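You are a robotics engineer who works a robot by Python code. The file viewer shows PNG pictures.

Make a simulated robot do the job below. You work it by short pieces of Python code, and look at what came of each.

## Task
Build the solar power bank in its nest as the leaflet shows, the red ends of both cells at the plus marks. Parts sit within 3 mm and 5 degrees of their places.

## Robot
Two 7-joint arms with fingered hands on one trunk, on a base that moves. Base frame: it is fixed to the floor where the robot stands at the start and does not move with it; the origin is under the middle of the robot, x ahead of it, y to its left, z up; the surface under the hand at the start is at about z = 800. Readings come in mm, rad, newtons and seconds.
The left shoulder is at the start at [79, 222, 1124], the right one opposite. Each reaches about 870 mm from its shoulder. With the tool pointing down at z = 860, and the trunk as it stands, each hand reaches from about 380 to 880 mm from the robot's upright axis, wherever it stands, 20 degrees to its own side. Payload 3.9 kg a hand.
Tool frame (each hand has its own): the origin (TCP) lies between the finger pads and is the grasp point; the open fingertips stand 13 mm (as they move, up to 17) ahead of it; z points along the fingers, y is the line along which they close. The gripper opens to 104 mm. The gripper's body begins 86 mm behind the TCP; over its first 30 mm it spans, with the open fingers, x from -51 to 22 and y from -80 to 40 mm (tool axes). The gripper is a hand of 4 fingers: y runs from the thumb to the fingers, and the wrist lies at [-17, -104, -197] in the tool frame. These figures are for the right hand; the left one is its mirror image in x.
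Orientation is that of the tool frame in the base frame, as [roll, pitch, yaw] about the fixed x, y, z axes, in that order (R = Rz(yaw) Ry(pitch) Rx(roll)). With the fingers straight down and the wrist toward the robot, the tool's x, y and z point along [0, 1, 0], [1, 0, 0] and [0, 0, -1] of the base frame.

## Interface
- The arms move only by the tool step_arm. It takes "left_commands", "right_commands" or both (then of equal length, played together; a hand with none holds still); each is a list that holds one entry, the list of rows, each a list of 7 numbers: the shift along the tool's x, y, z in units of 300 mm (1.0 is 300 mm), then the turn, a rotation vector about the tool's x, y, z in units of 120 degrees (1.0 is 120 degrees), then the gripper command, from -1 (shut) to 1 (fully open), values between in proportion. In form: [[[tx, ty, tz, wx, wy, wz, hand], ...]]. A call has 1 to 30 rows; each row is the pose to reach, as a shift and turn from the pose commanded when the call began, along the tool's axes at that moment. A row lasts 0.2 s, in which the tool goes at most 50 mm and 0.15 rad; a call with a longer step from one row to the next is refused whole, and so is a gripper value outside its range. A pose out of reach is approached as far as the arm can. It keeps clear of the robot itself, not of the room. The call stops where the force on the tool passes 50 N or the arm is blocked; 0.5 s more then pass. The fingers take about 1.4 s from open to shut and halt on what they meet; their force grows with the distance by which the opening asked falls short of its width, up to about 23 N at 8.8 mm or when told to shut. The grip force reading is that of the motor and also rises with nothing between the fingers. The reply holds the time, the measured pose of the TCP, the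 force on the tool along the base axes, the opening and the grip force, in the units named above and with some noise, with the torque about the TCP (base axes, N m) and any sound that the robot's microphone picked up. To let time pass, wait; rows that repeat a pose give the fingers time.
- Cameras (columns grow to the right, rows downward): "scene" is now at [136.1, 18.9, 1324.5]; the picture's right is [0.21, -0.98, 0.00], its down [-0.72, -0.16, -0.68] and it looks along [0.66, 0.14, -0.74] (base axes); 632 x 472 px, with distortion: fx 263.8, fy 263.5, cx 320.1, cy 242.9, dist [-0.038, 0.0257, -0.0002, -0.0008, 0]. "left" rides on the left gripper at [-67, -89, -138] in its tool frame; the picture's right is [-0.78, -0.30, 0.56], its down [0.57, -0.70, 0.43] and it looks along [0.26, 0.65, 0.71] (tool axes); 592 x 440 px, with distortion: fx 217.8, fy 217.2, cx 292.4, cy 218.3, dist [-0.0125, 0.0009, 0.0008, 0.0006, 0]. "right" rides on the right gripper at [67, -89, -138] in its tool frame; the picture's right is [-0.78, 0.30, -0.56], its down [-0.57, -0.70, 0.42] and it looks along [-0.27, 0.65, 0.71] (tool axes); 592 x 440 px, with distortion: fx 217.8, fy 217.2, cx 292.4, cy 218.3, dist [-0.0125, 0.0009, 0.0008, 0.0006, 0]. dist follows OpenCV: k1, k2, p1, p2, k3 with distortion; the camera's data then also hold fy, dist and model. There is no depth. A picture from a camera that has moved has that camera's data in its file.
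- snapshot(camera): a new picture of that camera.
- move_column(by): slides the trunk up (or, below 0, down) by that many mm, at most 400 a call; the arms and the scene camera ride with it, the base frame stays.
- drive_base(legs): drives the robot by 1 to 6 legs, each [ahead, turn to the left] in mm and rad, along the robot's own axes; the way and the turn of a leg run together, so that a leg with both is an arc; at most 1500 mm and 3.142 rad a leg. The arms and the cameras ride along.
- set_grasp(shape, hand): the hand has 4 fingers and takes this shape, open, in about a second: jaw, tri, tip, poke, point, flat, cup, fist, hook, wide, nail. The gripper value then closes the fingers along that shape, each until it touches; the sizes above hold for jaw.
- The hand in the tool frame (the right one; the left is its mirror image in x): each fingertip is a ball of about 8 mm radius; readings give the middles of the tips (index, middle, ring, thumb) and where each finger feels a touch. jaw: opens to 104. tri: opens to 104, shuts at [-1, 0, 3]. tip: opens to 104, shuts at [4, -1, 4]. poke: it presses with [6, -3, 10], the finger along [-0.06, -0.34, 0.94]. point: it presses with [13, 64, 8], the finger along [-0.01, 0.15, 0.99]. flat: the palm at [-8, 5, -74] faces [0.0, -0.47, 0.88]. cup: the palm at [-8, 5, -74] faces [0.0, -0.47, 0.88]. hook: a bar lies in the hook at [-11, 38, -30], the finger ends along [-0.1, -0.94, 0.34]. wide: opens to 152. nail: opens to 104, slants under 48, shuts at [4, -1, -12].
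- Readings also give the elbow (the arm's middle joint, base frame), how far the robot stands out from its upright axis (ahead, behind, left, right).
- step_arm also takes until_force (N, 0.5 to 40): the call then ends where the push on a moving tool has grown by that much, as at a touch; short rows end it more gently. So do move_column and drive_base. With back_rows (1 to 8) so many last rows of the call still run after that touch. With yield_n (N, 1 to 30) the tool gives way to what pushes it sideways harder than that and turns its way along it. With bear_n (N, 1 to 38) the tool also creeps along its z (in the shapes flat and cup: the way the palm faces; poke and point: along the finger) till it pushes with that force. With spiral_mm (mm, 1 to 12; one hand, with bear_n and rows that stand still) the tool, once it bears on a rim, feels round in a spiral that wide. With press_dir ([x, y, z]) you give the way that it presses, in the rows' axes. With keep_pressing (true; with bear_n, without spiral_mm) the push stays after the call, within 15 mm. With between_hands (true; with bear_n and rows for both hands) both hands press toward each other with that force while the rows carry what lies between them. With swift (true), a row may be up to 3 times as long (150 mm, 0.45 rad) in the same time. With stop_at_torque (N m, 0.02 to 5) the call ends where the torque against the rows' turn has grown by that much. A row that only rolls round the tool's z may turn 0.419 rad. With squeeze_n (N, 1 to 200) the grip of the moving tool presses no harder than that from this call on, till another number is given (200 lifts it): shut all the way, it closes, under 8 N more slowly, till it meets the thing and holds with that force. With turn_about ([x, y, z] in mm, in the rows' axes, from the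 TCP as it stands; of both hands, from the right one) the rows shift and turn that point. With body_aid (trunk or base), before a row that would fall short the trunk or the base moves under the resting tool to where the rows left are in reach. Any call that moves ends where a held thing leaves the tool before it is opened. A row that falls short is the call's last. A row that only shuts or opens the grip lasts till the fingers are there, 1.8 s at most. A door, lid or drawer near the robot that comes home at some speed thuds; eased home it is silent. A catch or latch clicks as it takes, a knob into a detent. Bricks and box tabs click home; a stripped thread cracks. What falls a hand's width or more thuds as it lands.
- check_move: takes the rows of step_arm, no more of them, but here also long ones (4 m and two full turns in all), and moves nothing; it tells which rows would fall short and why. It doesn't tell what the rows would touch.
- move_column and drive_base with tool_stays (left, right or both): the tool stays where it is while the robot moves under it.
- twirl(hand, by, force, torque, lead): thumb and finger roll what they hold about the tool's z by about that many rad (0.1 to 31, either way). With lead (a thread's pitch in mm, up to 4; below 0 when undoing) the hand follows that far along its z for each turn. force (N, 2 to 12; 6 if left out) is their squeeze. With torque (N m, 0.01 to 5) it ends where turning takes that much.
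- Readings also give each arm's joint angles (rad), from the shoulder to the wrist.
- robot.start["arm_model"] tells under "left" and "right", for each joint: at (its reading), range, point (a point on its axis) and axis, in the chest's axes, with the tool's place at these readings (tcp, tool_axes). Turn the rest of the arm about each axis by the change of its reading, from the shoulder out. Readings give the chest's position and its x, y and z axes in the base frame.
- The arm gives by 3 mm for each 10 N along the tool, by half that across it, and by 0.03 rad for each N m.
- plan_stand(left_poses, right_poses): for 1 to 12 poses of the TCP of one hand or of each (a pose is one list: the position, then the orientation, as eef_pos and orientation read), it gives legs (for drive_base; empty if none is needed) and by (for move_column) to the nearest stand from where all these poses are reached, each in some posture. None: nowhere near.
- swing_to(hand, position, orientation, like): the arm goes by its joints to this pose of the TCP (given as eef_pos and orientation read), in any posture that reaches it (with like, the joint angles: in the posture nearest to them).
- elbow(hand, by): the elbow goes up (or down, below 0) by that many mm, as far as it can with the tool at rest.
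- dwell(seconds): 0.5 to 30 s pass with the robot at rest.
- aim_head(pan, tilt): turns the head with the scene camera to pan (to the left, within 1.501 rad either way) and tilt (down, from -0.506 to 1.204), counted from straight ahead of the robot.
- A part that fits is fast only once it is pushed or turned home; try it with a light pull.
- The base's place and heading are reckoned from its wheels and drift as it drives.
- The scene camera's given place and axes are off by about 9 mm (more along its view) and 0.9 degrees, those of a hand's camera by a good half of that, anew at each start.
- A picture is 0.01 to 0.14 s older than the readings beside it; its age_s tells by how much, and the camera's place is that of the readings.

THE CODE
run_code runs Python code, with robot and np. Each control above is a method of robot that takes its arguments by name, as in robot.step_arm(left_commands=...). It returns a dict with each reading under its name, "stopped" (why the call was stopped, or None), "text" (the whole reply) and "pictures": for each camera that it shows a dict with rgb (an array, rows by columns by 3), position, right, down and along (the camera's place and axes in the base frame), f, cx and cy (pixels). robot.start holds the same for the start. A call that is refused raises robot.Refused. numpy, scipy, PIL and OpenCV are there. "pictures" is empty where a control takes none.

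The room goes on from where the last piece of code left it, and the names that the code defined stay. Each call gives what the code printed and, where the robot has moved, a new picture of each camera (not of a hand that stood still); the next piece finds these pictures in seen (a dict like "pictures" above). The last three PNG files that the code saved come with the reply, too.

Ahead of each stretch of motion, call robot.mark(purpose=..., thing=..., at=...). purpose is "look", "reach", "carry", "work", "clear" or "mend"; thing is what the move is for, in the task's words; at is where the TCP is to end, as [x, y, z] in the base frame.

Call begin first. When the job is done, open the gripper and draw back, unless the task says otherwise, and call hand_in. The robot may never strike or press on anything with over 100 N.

Request:
begin()

```text
The code runs in /workdir/runs/start0.
time_s: 0.0
left_eef_pos: [505.2, 335.2, 1082.0]
left_orientation: [-3.14, 0.0, 1.571]
left_force: [-0.2, 0.2, 0.5]
left_torque: [-0.01, 0.04, -0.01]
left_finger_gap: 103.7
left_gripper_force: 0.0
left_shape: jaw
left_fingertips: [[-12.1, 59.3, 2.9], [11.2, 59.8, 3.9], [34.6, 60.3, -1.1], [0.1, -60.1, 1.7]]
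left_joint angles: [0.463, 1.002, 0.202, 2.234, 1.047, -1.904, 0.579]
left_elbow: [200.5, 462.5, 1007.0]
right_eef_pos: [467.0, -51.5, 1079.3]
right_orientation: [-3.14, 0.001, 1.571]
right_force: [-0.5, -0.1, -0.8]
right_torque: [-0.01, -0.01, -0.03]
right_finger_gap: 103.5
right_gripper_force: 0.0
right_shape: jaw
right_fingertips: [[12.7, 59.1, 2.6], [-11.4, 59.8, 4.1], [-34.8, 59.8, -0.5], [0.1, -60.0, 1.0]]
right_joint angles: [1.436, 1.052, -0.801, 2.04, -1.89, 1.733, -1.943]
right_elbow: [316.0, -392.5, 1184.5]
trunk travel left (down, up): [-575.0, 365.0]
robot x, y, heading: [1.8, -1.0, 0.002]
stands out: [582.0, 235.0, 539.0, 466.0]
chest position: [-0.2, -0.1, 1122.2]
chest axes: [[1.0, 0.0, -0.0002], [0.0, 1.0, -0.0001], [0.0002, 0.0001, 1.0]]
head pan, tilt: [0.215, 0.829]
at 0 s; pictures: scene, right, left
```

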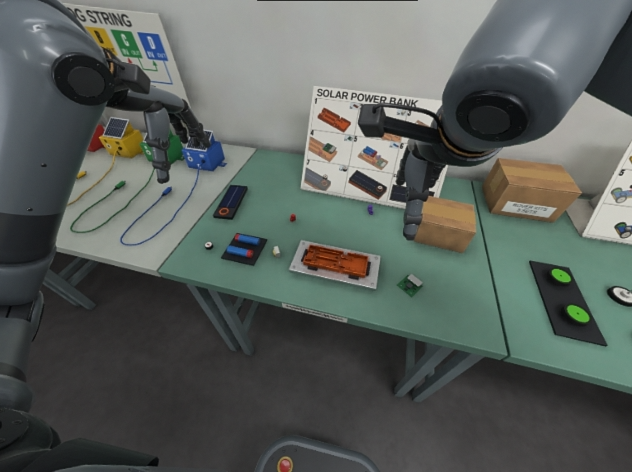

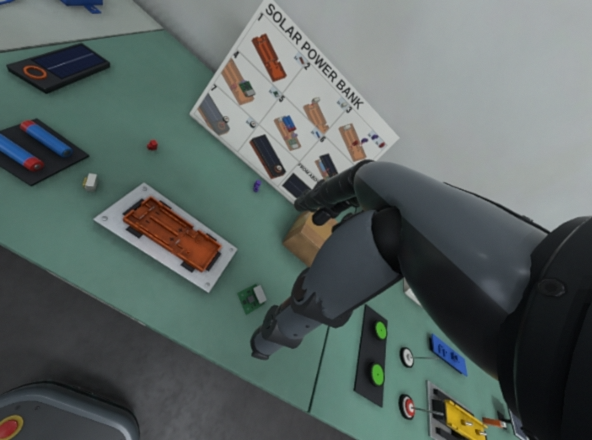

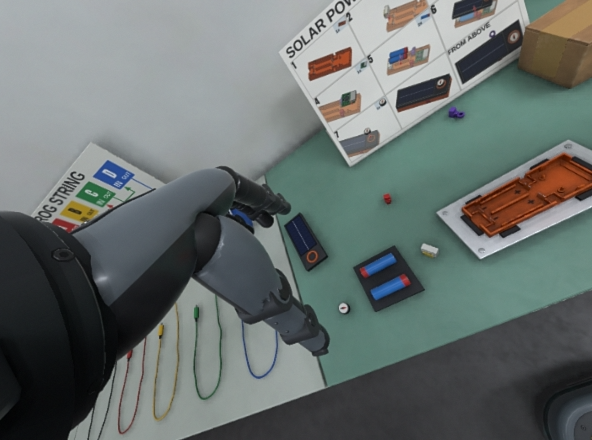

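```python
from PIL import Image
import cv2, os
print(robot.start.keys())
P=robot.start['pictures']
for k,v in P.items():
    print(k,{a:(b if a!='rgb' else b.shape) for a,b in v.items()})
def crop(img,box,s,name):
    im=Image.fromarray(img).crop(box)
    im=im.resize((im.width*s,im.height*s),Image.LANCZOS); im.save(name); return name
crop(P['right']['rgb'],(180,0,410,220),5,'a.png')
crop(P['left']['rgb'],(270,0,550,180),5,'b.png')
crop(P['scene']['rgb'],(190,80,490,320),4,'c.png')
print(robot.start['arm_model'])
```

```text
dict_keys(['stopped', 'text', 'time_s', 'left_eef_pos', 'left_orientation', 'left_force', 'left_torque', 'left_finger_gap', 'left_gripper_force', 'left_shape', 'left_fingertips', 'left_joint angles', 'left_elbow', 'right_eef_pos', 'right_orientation', 'right_force', 'right_torque', 'right_finger_gap', 'right_gripper_force', 'right_shape', 'right_fingertips', 'right_joint angles', 'right_elbow', 'trunk travel left (down, up)', 'robot x, y, heading', 'stands out', 'chest position', 'chest axes', 'head pan, tilt', 'pictures', 'arm_model'])
scene {'position': array([ 136.1,   18.9, 1324.5]), 'right': array([ 0.2128, -0.9771,  0.    ]), 'down': array([-0.7203, -0.1569, -0.6757]), 'along': array([ 0.6602,  0.1438, -0.7372]), 'f': 263.8, 'cx': 320.1, 'cy': 242.9, 'fy': 263.5, 'dist': array([-0.038 ,  0.0257, -0.0002, -0.0008,  0.    ]), 'model': 'radial', 'age_s': 0.094, 'rgb': (472, 632, 3)}
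right {'position': array([ 379.4,   16.6, 1217.2]), 'right': array([ 0.2953, -0.7766,  0.5564]), 'down': array([-0.7007, -0.5719, -0.4264]), 'along': array([ 0.6495, -0.2641, -0.7131]), 'f': 217.8, 'cx': 292.4, 'cy': 218.3, 'fy': 217.2, 'dist': array([-0.0125,  0.0009,  0.0008,  0.0006,  0.    ]), 'model': 'radial', 'age_s': 0.074, 'rgb': (440, 592, 3)}
left {'position': array([ 416. ,  268.5, 1220.5]), 'right': array([-0.2968, -0.7763, -0.5561]), 'down': array([-0.7026,  0.5718, -0.4234]), 'along': array([ 0.6467,  0.2651, -0.7152]), 'f': 217.8, 'cx': 292.4, 'cy': 218.3, 'fy': 217.2, 'dist': array([-0.0125,  0.0009,  0.0008,  0.0006,  0.    ]), 'model': 'radial', 'age_s': 0.094, 'rgb': (440, 592, 3)}
{'left': {'at': [0.46304, 1.00164, 0.20281, 2.23455, 1.04737, -1.90503, 0.58032], 'range': [[-1.15192, 2.96706], [-0.40143, 2.56563], [-2.56563, 2.56563], [0.03491, 2.51327], [-2.86234, 2.86234], [-2.00713, 2.00713], [-3.00197, 3.00197]], 'point': [[69.8, 153.5, 0.1], [79.0, 222.3, 2.2], [108.6, 293.3, -37.9], [202.0, 458.5, -114.3], [272.4, 421.0, -34.2], [400.0, 352.6, 156.9], [433.1, 352.5, 113.0]], 'axis': [[0.0001, -0.9553, -0.2956], [0.8946, -0.132, 0.4269], [-0.3413, -0.8186, 0.462], [0.4627, -0.5742, -0.6755], [-0.4342, 0.5175, -0.7373], [-0.4381, -0.8365, -0.3291], [-0.6011, 0.0004, 0.7992]], 'slides': [False, False, False, False, False, False, False], 'tcp': [504.3, 335.6, -39.7], 'tool_axes': [[0.0, 1.0, -0.0006], [1.0, 0.0, -0.0009], [-0.0009, -0.0006, -1.0]]}, 'right': {'at': [1.43676, 1.05191, -0.80128, 2.03942, -1.89002, 1.73241, -1.94342], 'range': [[-1.15192, 2.96706], [-0.40143, 2.56563], [-2.56563, 2.56563], [0.03491, 2.51327], [-2.86234, 2.86234], [-2.00713, 2.00713], [-3.00197, 3.00197]], 'point': [[69.8, -153.6, 0.1], [90.2, -217.9, 17.1], [153.0, -277.0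, 26.5], [316.7, -394.5, 61.7], [364.4, -303.1, 108.1], [362.6, -67.6, 153.4], [395.7, -67.6, 109.5]], 'axis': [[-0.0001, -0.9554, 0.2954], [-0.1334, -0.2928, -0.9468], [0.7238, -0.6814, 0.1087], [-0.3752, -0.2564, 0.8908], [0.1897, 0.9194, 0.3446], [-0.7438, 0.3637, -0.5609], [0.6021, -0.0001, -0.7984]], 'slides': [False, False, False, False, False, False, False], 'tcp': [467.1, -50.9, -43.1], 'tool_axes': [[-0.0003, 1.0, -0.0003], [1.0, 0.0003, 0.0003], [0.0003, -0.0003, -1.0]]}}
at 0 s; pictures: a.png, b.png, c.png
```

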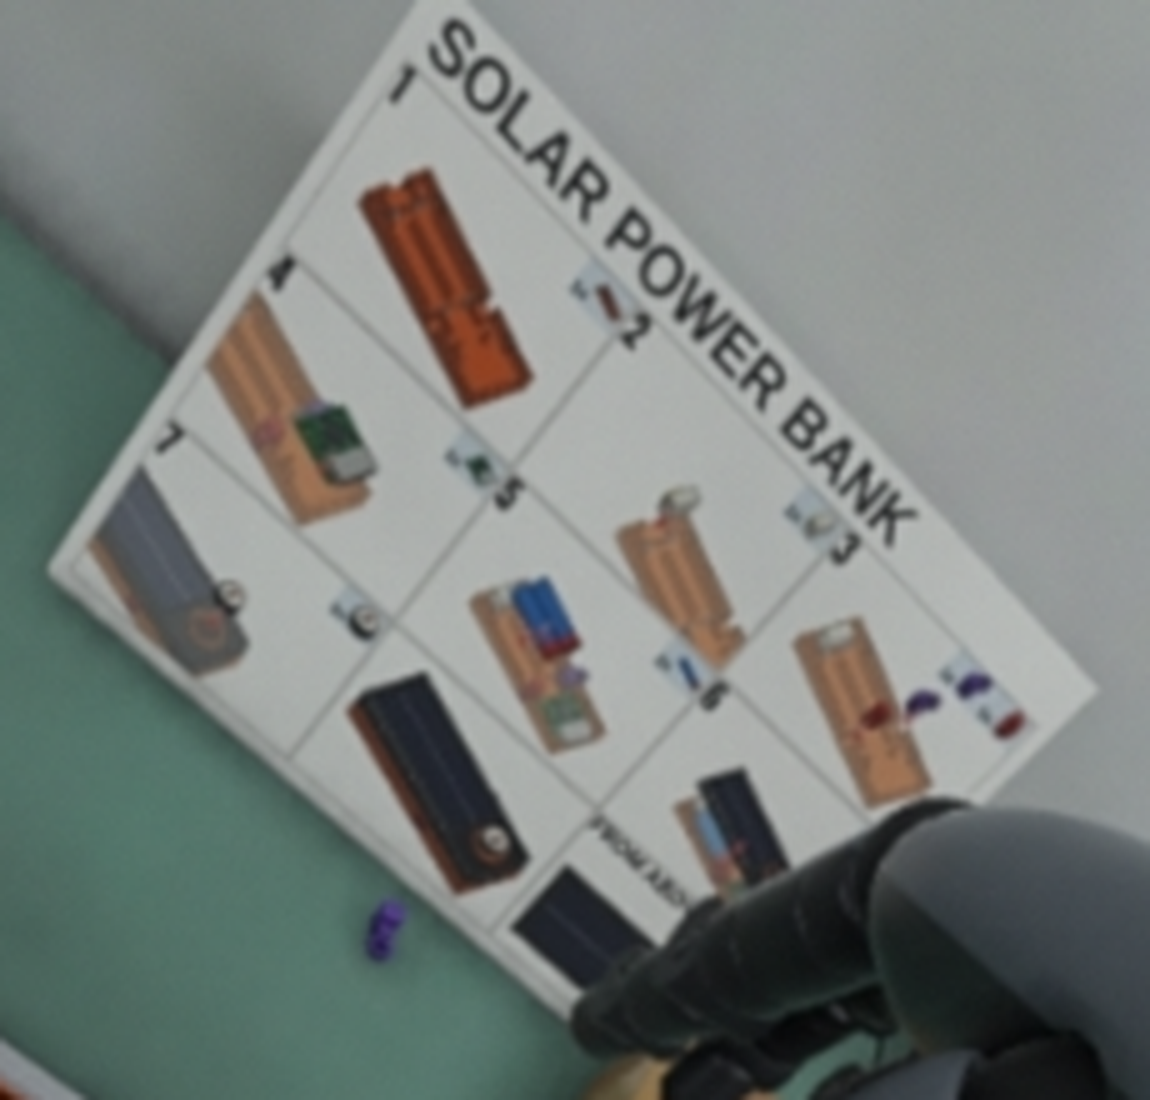

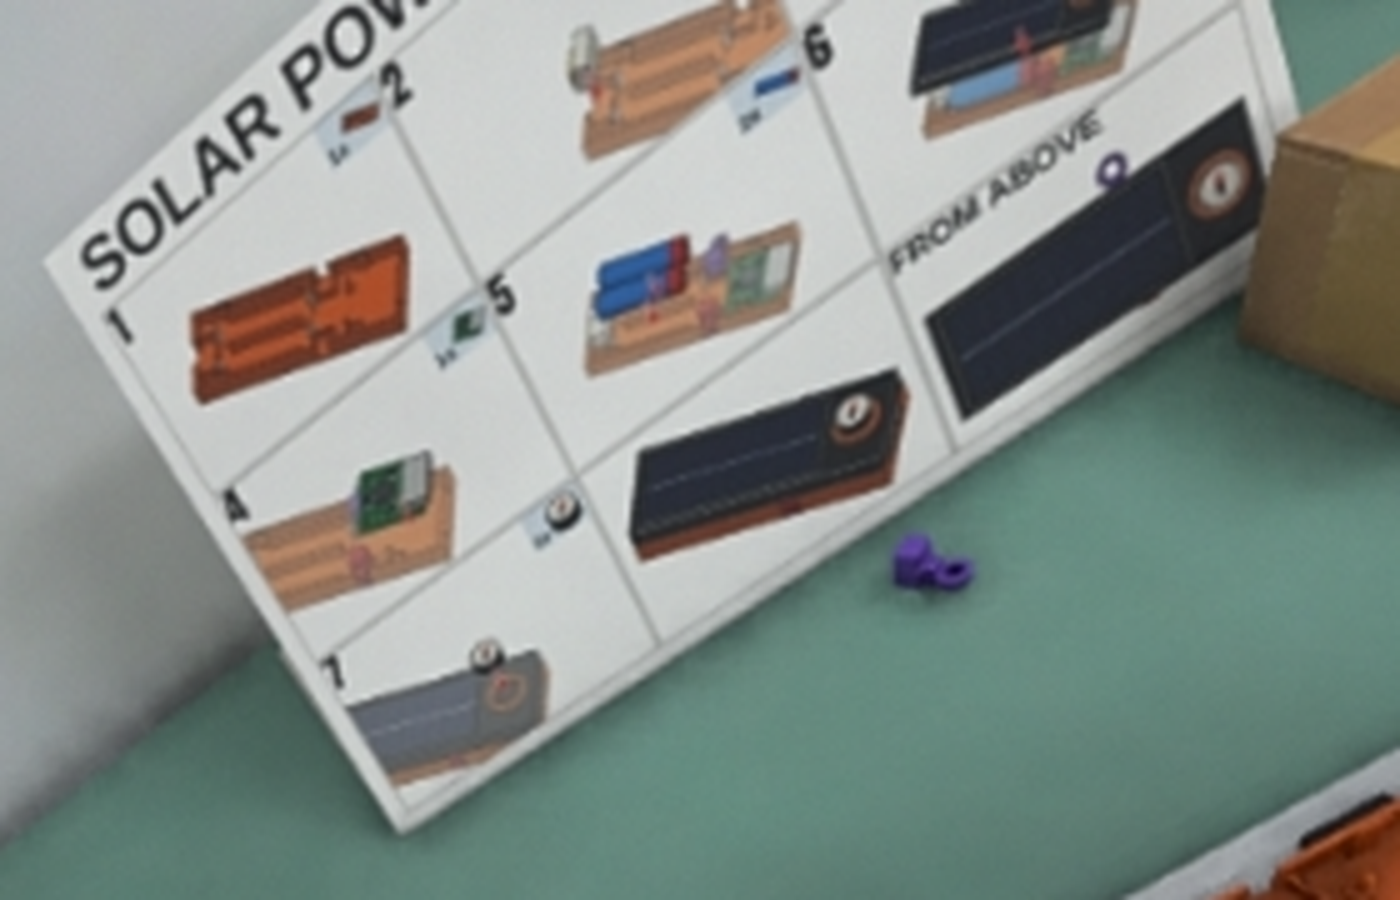

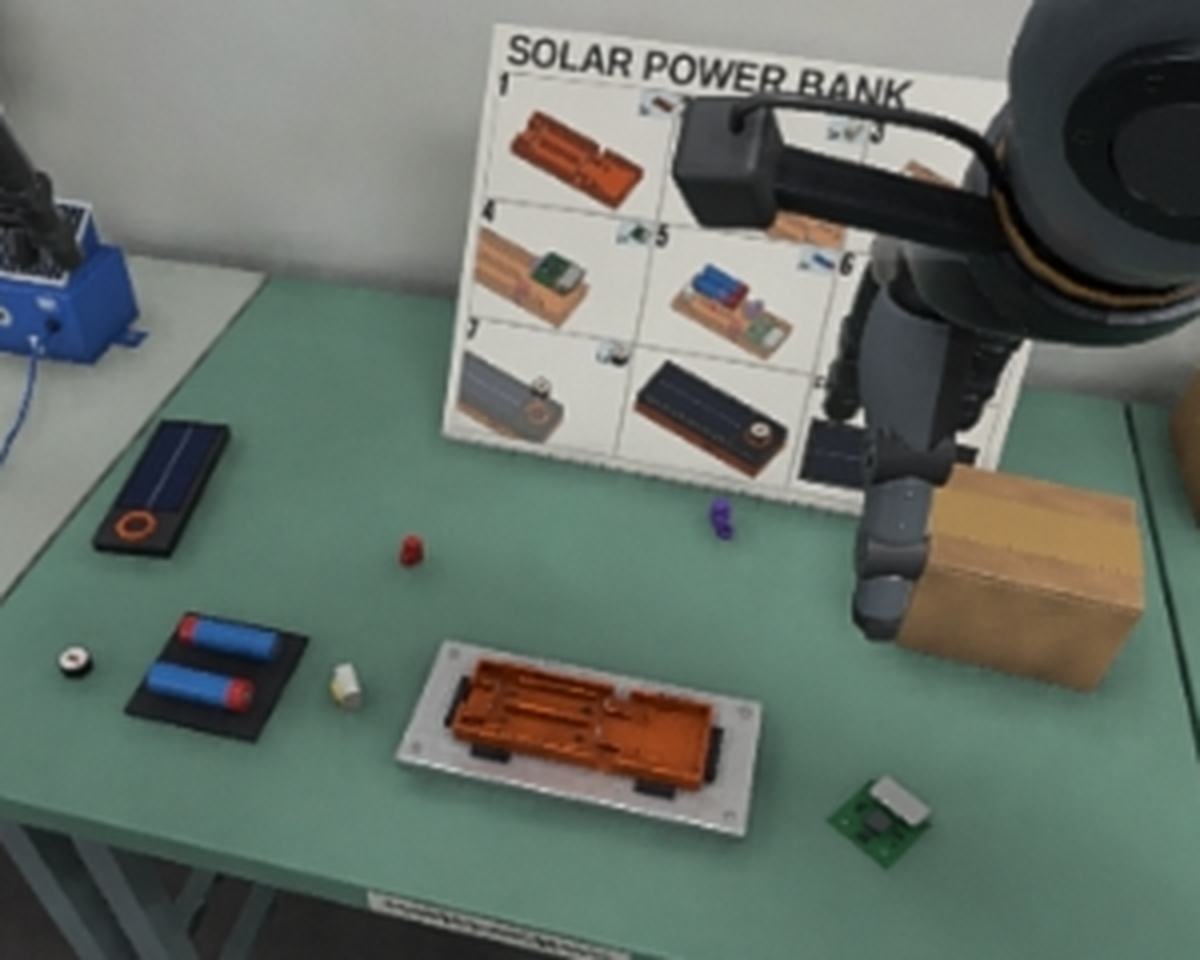

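```python
import time
from scipy.spatial.transform import Rotation as Rot
def avg(cam,n=6):
    ims=[];
    for i in range(n):
        r=robot.snapshot(camera=cam); p=r['pictures'][cam]; ims.append(p['rgb'].astype(np.float32))
    p=dict(p); p['rgb']=np.clip(np.mean(ims,0)+.5,0,255).astype(np.uint8); p['raw']=ims
    return p
def KD(p): return np.array([[p['f'],0,p['cx']],[0,p['fy'],p['cy']],[0,0,1.]]),np.array(p['dist'],float)
def Rc(p): 
    R=np.array([p['right'],p['down'],p['along']],float); u,s,vt=np.linalg.svd(R); return u@vt
def proj(p,X):
    X=np.asarray(X,float); sh=X.shape[:-1]; Y=(X.reshape(-1,3)-p['position'])@Rc(p).T
    x=Y[:,0]/Y[:,2]; y=Y[:,1]/Y[:,2]; k1,k2,p1,p2,k3=p['dist']; r2=x*x+y*y
    d=1+k1*r2+k2*r2*r2+k3*r2**3
    xd=x*d+2*p1*x*y+p2*(r2+2*x*x); yd=y*d+p1*(r2+2*y*y)+2*p2*x*y
    return np.stack([p['f']*xd+p['cx'],p['fy']*yd+p['cy']],-1).reshape(sh+(2,))
def ray(p,uv):
    K,D=KD(p); n=cv2.undistortPoints(np.array([[uv]],float),K,D)[0,0]
    d=Rc(p).T@np.array([n[0],n[1],1]); return d/np.linalg.norm(d)
def onz(p,uv,z):
    d=ray(p,uv); return p['position']+d*(z-p['position'][2])/d[2]
def tri(obs):
    A=np.zeros((3,3));b=np.zeros(3)
    for p,uv in obs:
        d=ray(p,uv);M=np.eye(3)-np.outer(d,d);A+=M;b+=M@p['position']
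    X=np.linalg.solve(A,b); return X,[np.round(proj(p,X)-uv,1) for p,uv in obs]
def ortho(p,xr,yr,z,s,name=None,grid=10,lab=2):
    # picture: up = +x, left = +y
    H=int((xr[1]-xr[0])*s);W=int((yr[1]-yr[0])*s)
    xs=xr[1]-(np.arange(H)+.5)/s; ys=yr[1]-(np.arange(W)+.5)/s
    X=np.stack(list(np.meshgrid(xs,ys,indexing='ij'))+[np.full((H,W),z)],-1)
    uv=proj(p,X).astype(np.float32)
    im=cv2.remap(p['rgb'],uv[...,0],uv[...,1],cv2.INTER_CUBIC)
    if grid:
        for x in np.arange(np.ceil(xr[0]/grid)*grid,xr[1],grid):
            r=int((xr[1]-x)*s); cv2.line(im,(0,r),(8,r),(255,255,0),1)
            if round(x/grid)%lab==0: cv2.putText(im,'%d'%x,(10,r+4),0,.4,(255,255,0),1)
            for y in np.arange(np.ceil(yr[0]/grid)*grid,yr[1],grid):
                c=int((yr[1]-y)*s); cv2.circle(im,(c,r),1,(255,255,0),-1)
        for y in np.arange(np.ceil(yr[0]/grid)*grid,yr[1],grid):
            c=int((yr[1]-y)*s); cv2.line(im,(c,0),(c,8),(255,255,0),1)
            if round(y/grid)%lab==0: cv2.putText(im,'%d'%y,(c-12,20),0,.4,(255,255,0),1)
    if name: Image.fromarray(im).save(name)
    return im
def zoom(p,box,s,name=None,tick=10,gain=1):
    x0,y0,x1,y1=box
    im=cv2.resize(p['rgb'][y0:y1,x0:x1],None,fx=s,fy=s,interpolation=cv2.INTER_CUBIC)
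    if gain!=1: im=np.clip(255*(im/255.)**(1/gain),0,255).astype(np.uint8)
    if tick:
        for x in range(-(-x0//tick)*tick,x1,tick):
            c=int((x-x0+.5)*s); cv2.line(im,(c,0),(c,8),(255,255,0),1); cv2.putText(im,str(x),(c-12,20),0,.4,(255,255,0),1)
        for y in range(-(-y0//tick)*tick,y1,tick):
            r=int((y-y0+.5)*s); cv2.line(im,(0,r),(8,r),(255,255,0),1); cv2.putText(im,str(y),(10,r+4),0,.4,(255,255,0),1)
    if name: Image.fromarray(im).save(name)
    return im
S0={c:avg(c,8) for c in ['scene','left','right']}
for c in S0: print(c,S0[c]['position'],np.std(S0[c]['raw'],0).mean())
for c,n in zip(['scene','left','right'],'abc'):
    ortho(S0[c],(380,760),(-130,400),800,2.6,n+'.png',grid=20,lab=2)
```

```text
scene [ 136.1   18.9 1324.5] 0.69202584
left [ 416.   268.5 1220.5] 3.5916462
right [ 379.4   16.6 1217.2] 5.522084
at 0 s; pictures: a.png, b.png, c.png
```

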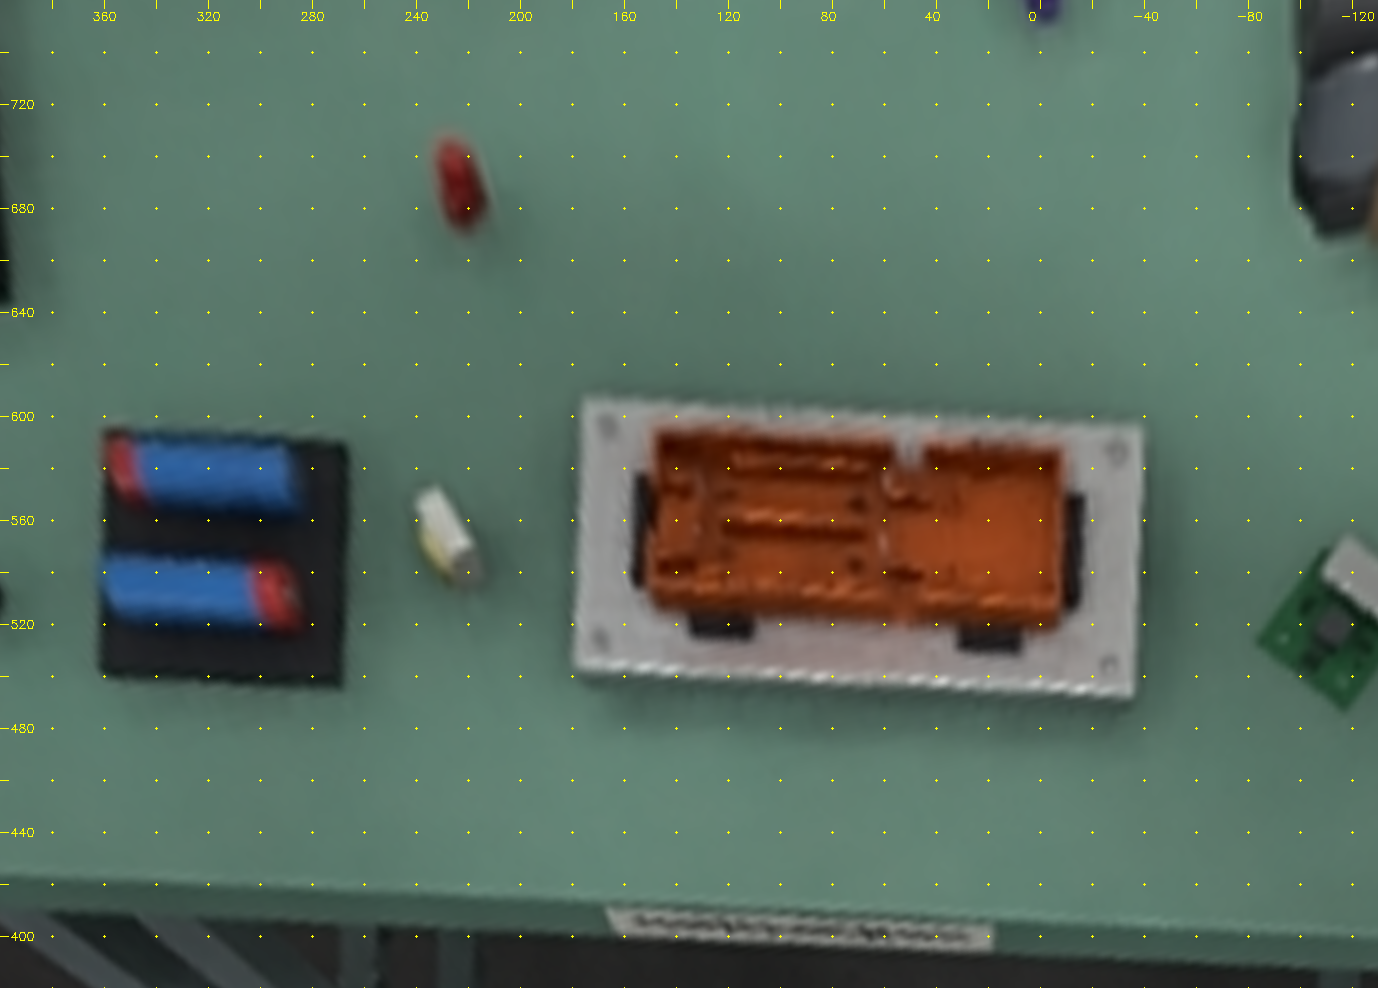

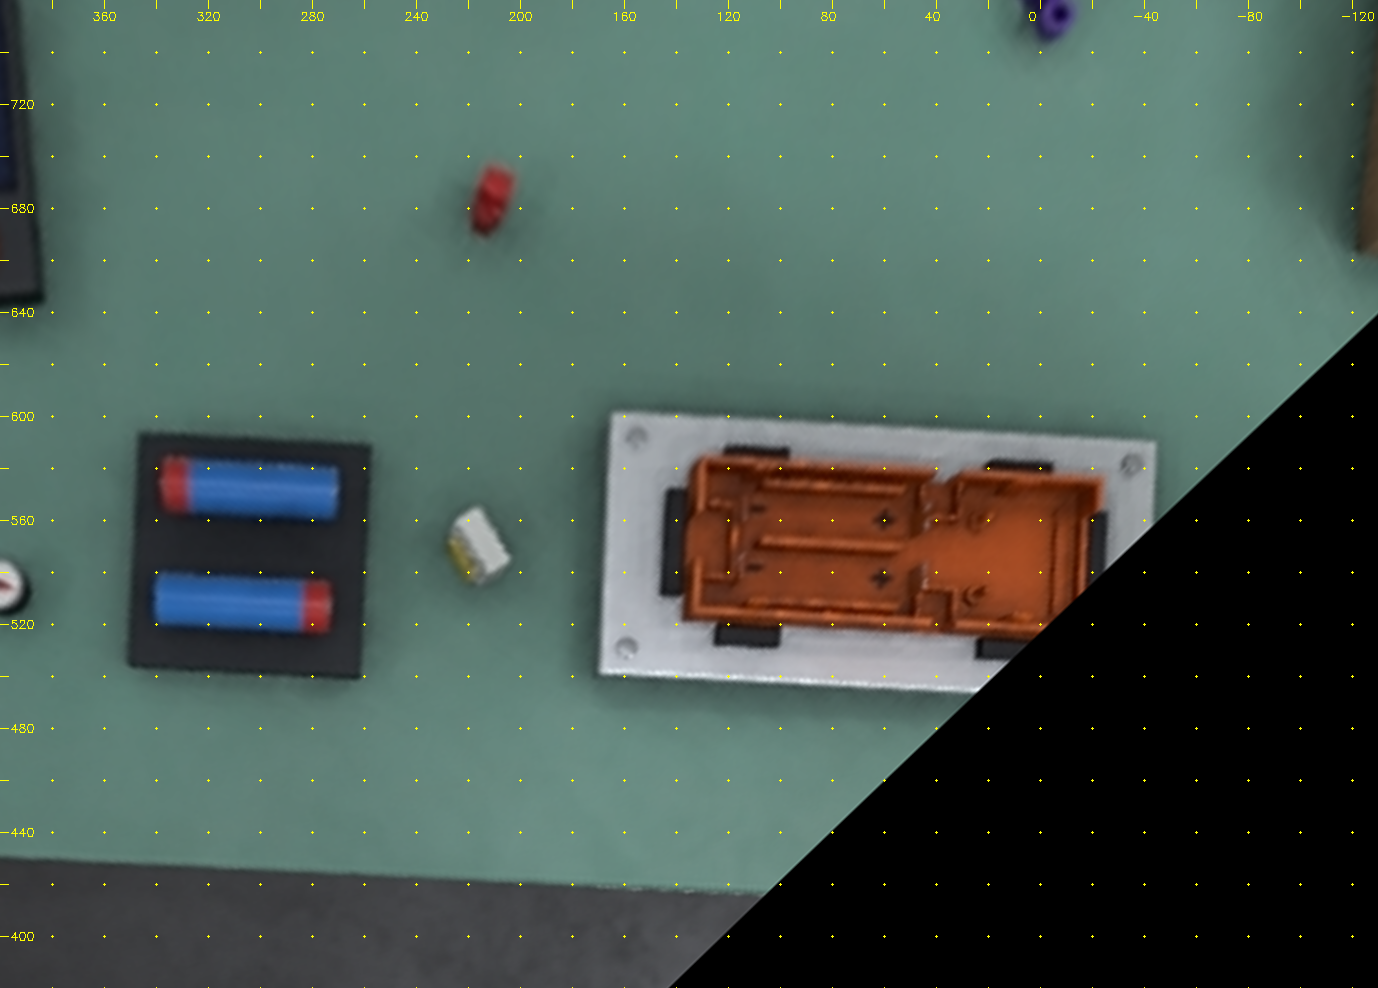

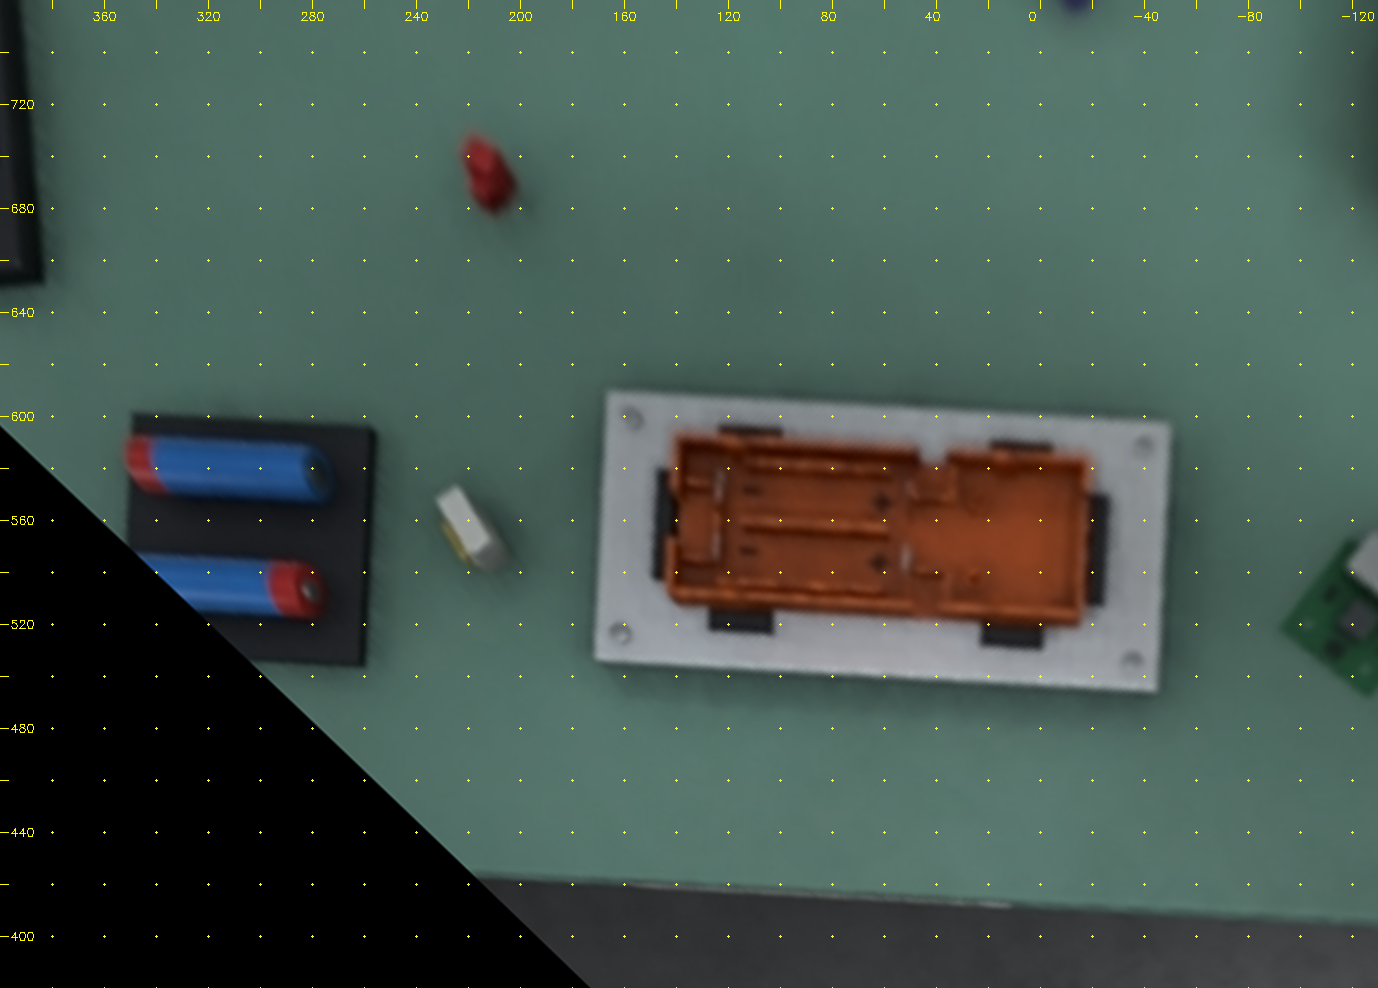

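```python
S0={c:avg(c,24) for c in ['scene','left','right']}
def rect(p,quad,W,H,name=None):
    K,D=KD(p)
    q=cv2.undistortPoints(np.array([quad],np.float64),K,D)[0]
    Hm=cv2.getPerspectiveTransform(np.float32([[0,0],[W,0],[W,H],[0,H]]),np.float32(q))
    g=np.stack(list(np.meshgrid(np.arange(W),np.arange(H)))+[np.ones((H,W))],-1)@Hm.T
    Y=g/g[...,2:]
    uv=proj(p,Y@Rc(p)*100+p['position']).astype(np.float32)
    im=cv2.remap(p['rgb'],uv[...,0],uv[...,1],cv2.INTER_LANCZOS4)
    if name: Image.fromarray(im).save(name)
    return im
im=rect(S0['right'],[(268,-5),(399.5,137.5),(309,222),(189.5,114)],1400,1150,'a.png')
zoom(S0['left'],(325,180,460,330),8,'b.png')
zoom(S0['left'],(425,125,592,270),8,'c.png')
```

```text
Traceback (most recent call last):
  File "code3", line 13, in <module>
    im=rect(S0['right'],[(268,-5),(399.5,137.5),(309,222),(189.5,114)],1400,1150,'a.png')
  File "code3", line 6, in rect
    Hm=cv2.getPerspectiveTransform(np.float32([[0,0],[W,0],[W,H],[0,H]]),np.float32(q))
cv2.error: OpenCV(4.12.0) /io/opencv/modules/imgproc/src/imgwarp.cpp:3565: error: (-215:Assertion failed) src.checkVector(2, CV_32F) == 4 && dst.checkVector(2, CV_32F) == 4 in function 'getPerspectiveTransform'
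at 0 s; pictures: none, as the robot has not moved
```

```python
def rect(p,quad,W,H,name=None):
    K,D=KD(p)
    q=cv2.undistortPoints(np.array(quad,np.float64).reshape(-1,1,2),K,D).reshape(-1,2)
    Hm=cv2.getPerspectiveTransform(np.float32([[0,0],[W,0],[W,H],[0,H]]),np.float32(q))
    g=np.stack(list(np.meshgrid(np.arange(W),np.arange(H)))+[np.ones((H,W))],-1)@Hm.T
    Y=g/g[...,2:]
    uv=proj(p,Y@Rc(p)*100+p['position']).astype(np.float32)
    im=cv2.remap(p['rgb'],uv[...,0],uv[...,1],cv2.INTER_LANCZOS4)
    if name: Image.fromarray(im).save(name)
    return im
im=rect(S0['right'],[(268,-5),(399.5,137.5),(309,222),(189.5,114)],1400,1150,'a.png')
zoom(S0['left'],(325,180,460,330),8,'b.png')
zoom(S0['left'],(425,125,592,270),8,'c.png')
```

```text
at 0 s; pictures: a.png, b.png, c.png
```

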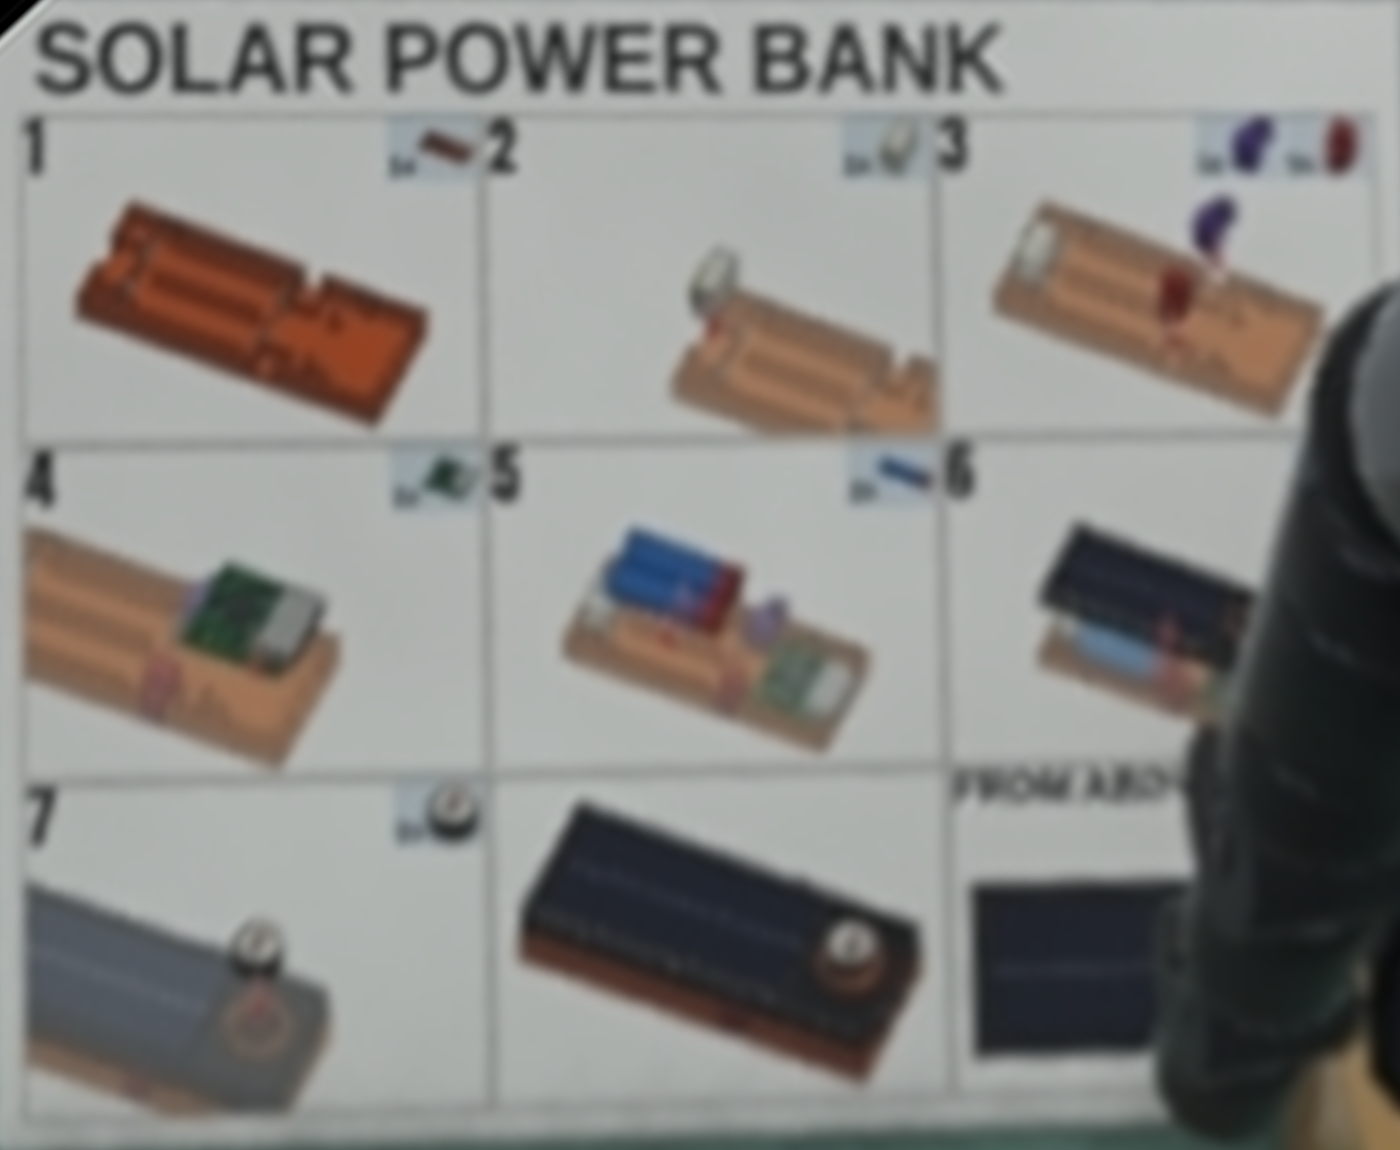

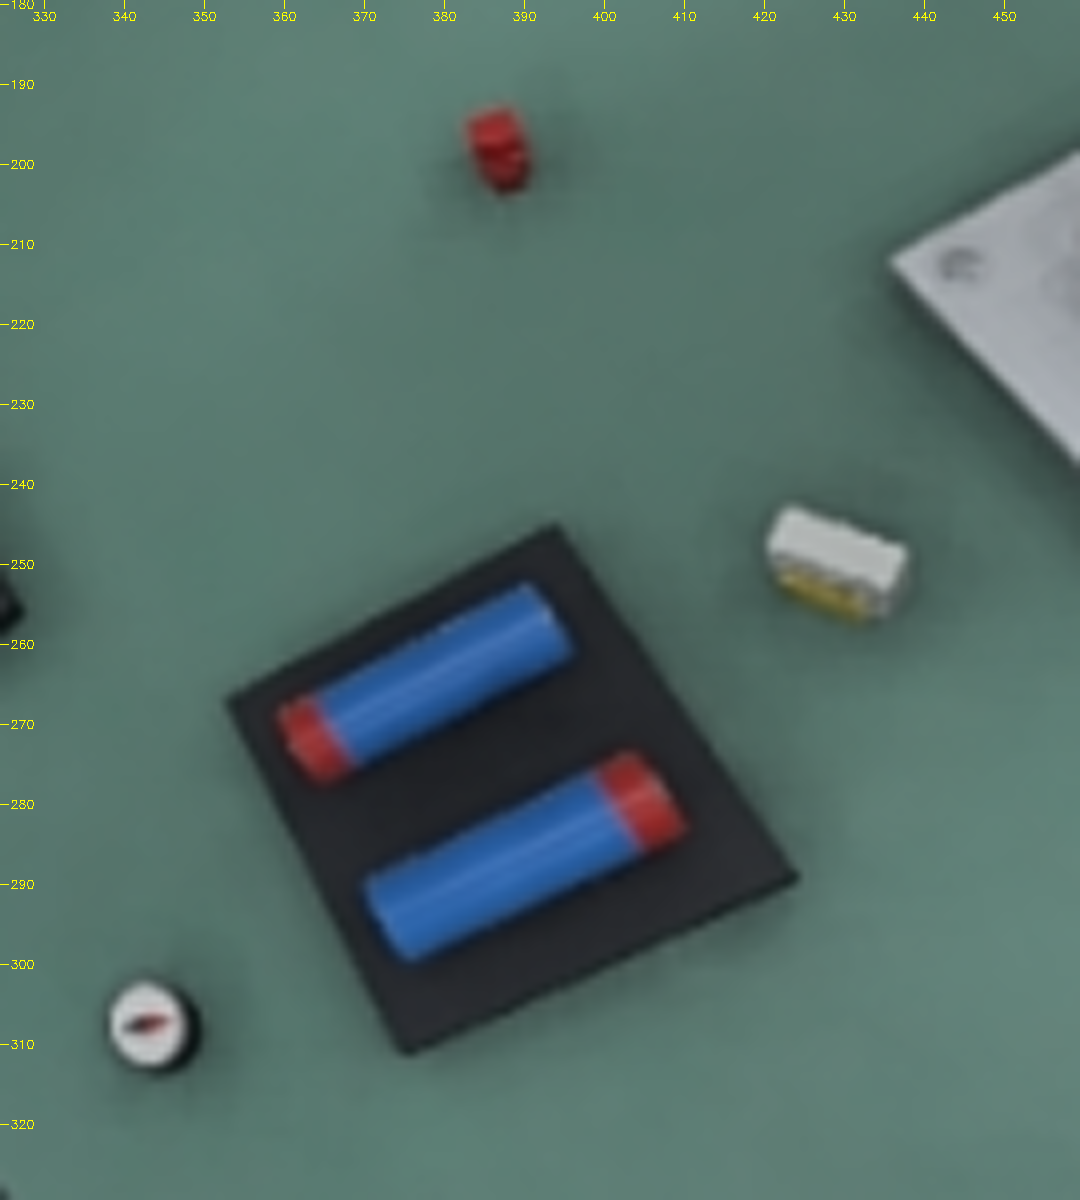

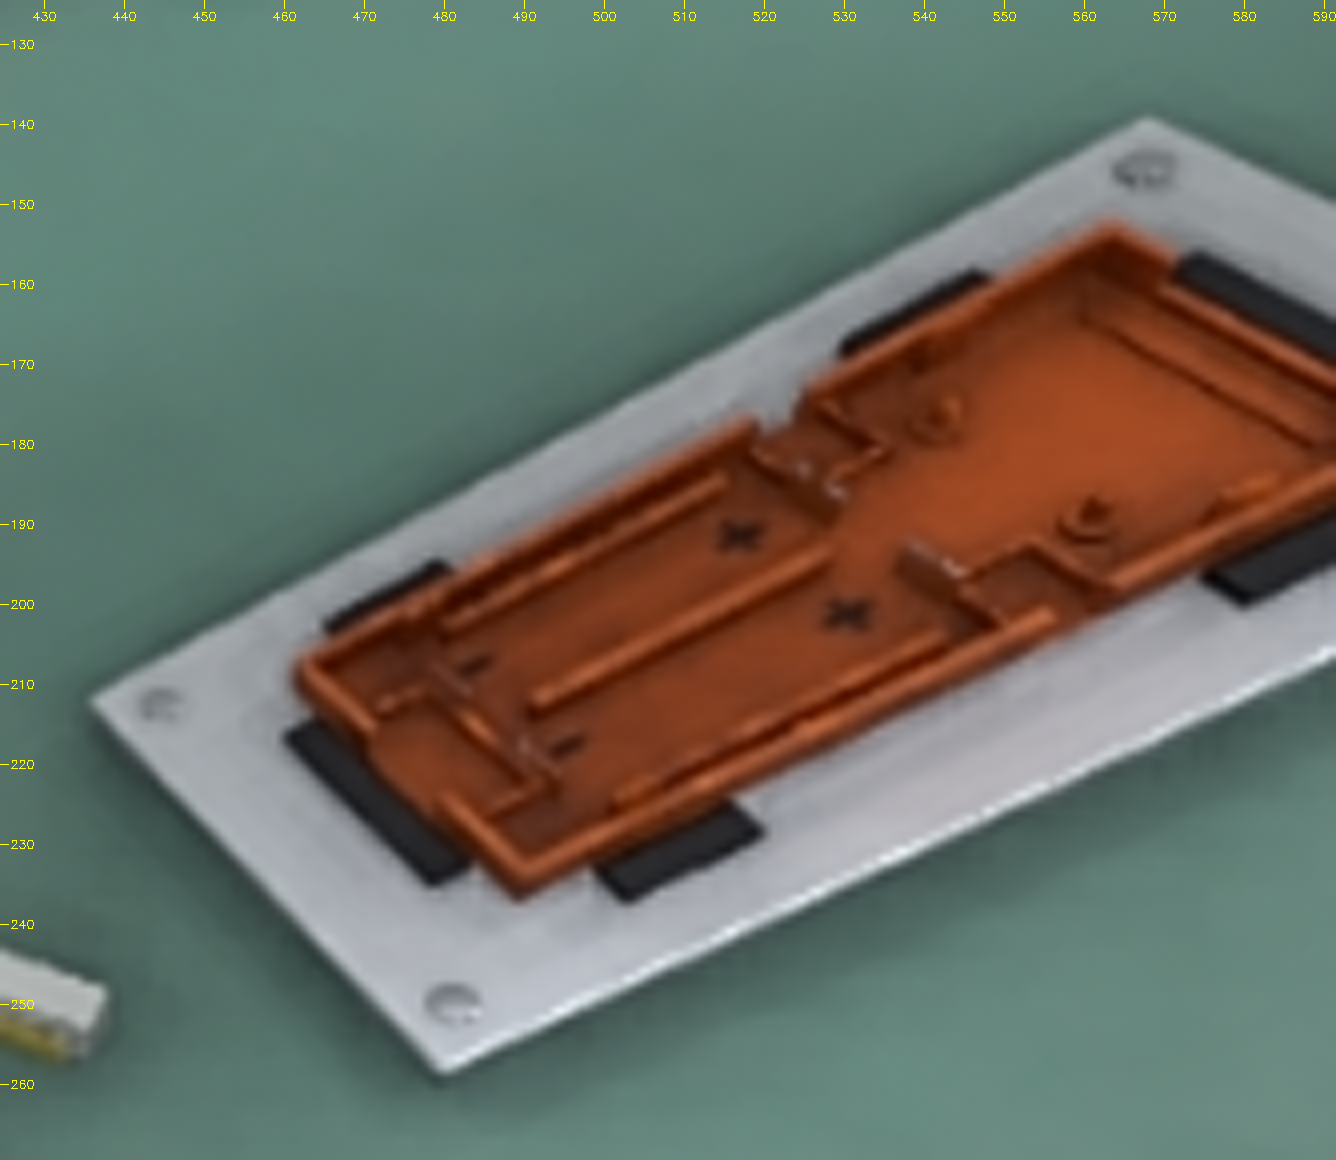

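```python
def mosaic(ims,name,cols=None):
    cols=cols or len(ims); rows=[]
    for i in range(0,len(ims),cols):
        r=ims[i:i+cols]; H=max(a.shape[0] for a in r)
        rows.append(np.hstack([np.pad(a,((0,H-a.shape[0]),(0,4),(0,0))) for a in r]))
    W=max(a.shape[1] for a in rows)
    Image.fromarray(np.vstack([np.pad(a,((0,4),(0,W-a.shape[1]),(0,0))) for a in rows])).save(name)
L,Rr,Sc=S0['left'],S0['right'],S0['scene']
mosaic([zoom(L,(441,98,473,128),14),zoom(Rr,(241,171,273,201),14),zoom(Sc,(355,195,387,225),14),
        zoom(L,(371,183,403,213),14),zoom(Rr,(136,130,168,160),14),zoom(Sc,(277,203,309,233),14),
        zoom(L,(413,235,445,265),14),zoom(Rr,(75,167,107,197),14),zoom(Sc,(260,236,292,266),14)],'a.png',3)
mosaic([zoom(Rr,(228,275,280,322),12),zoom(Sc,(386,262,436,309),12),zoom(L,(275,205,340,280),8),zoom(Rr,(0,35,120,105),7)],'b.png',2)
zoom(L,(385,0,535,120),9,'c.png')
```

```text
at 0 s; pictures: a.png, b.png, c.png
```

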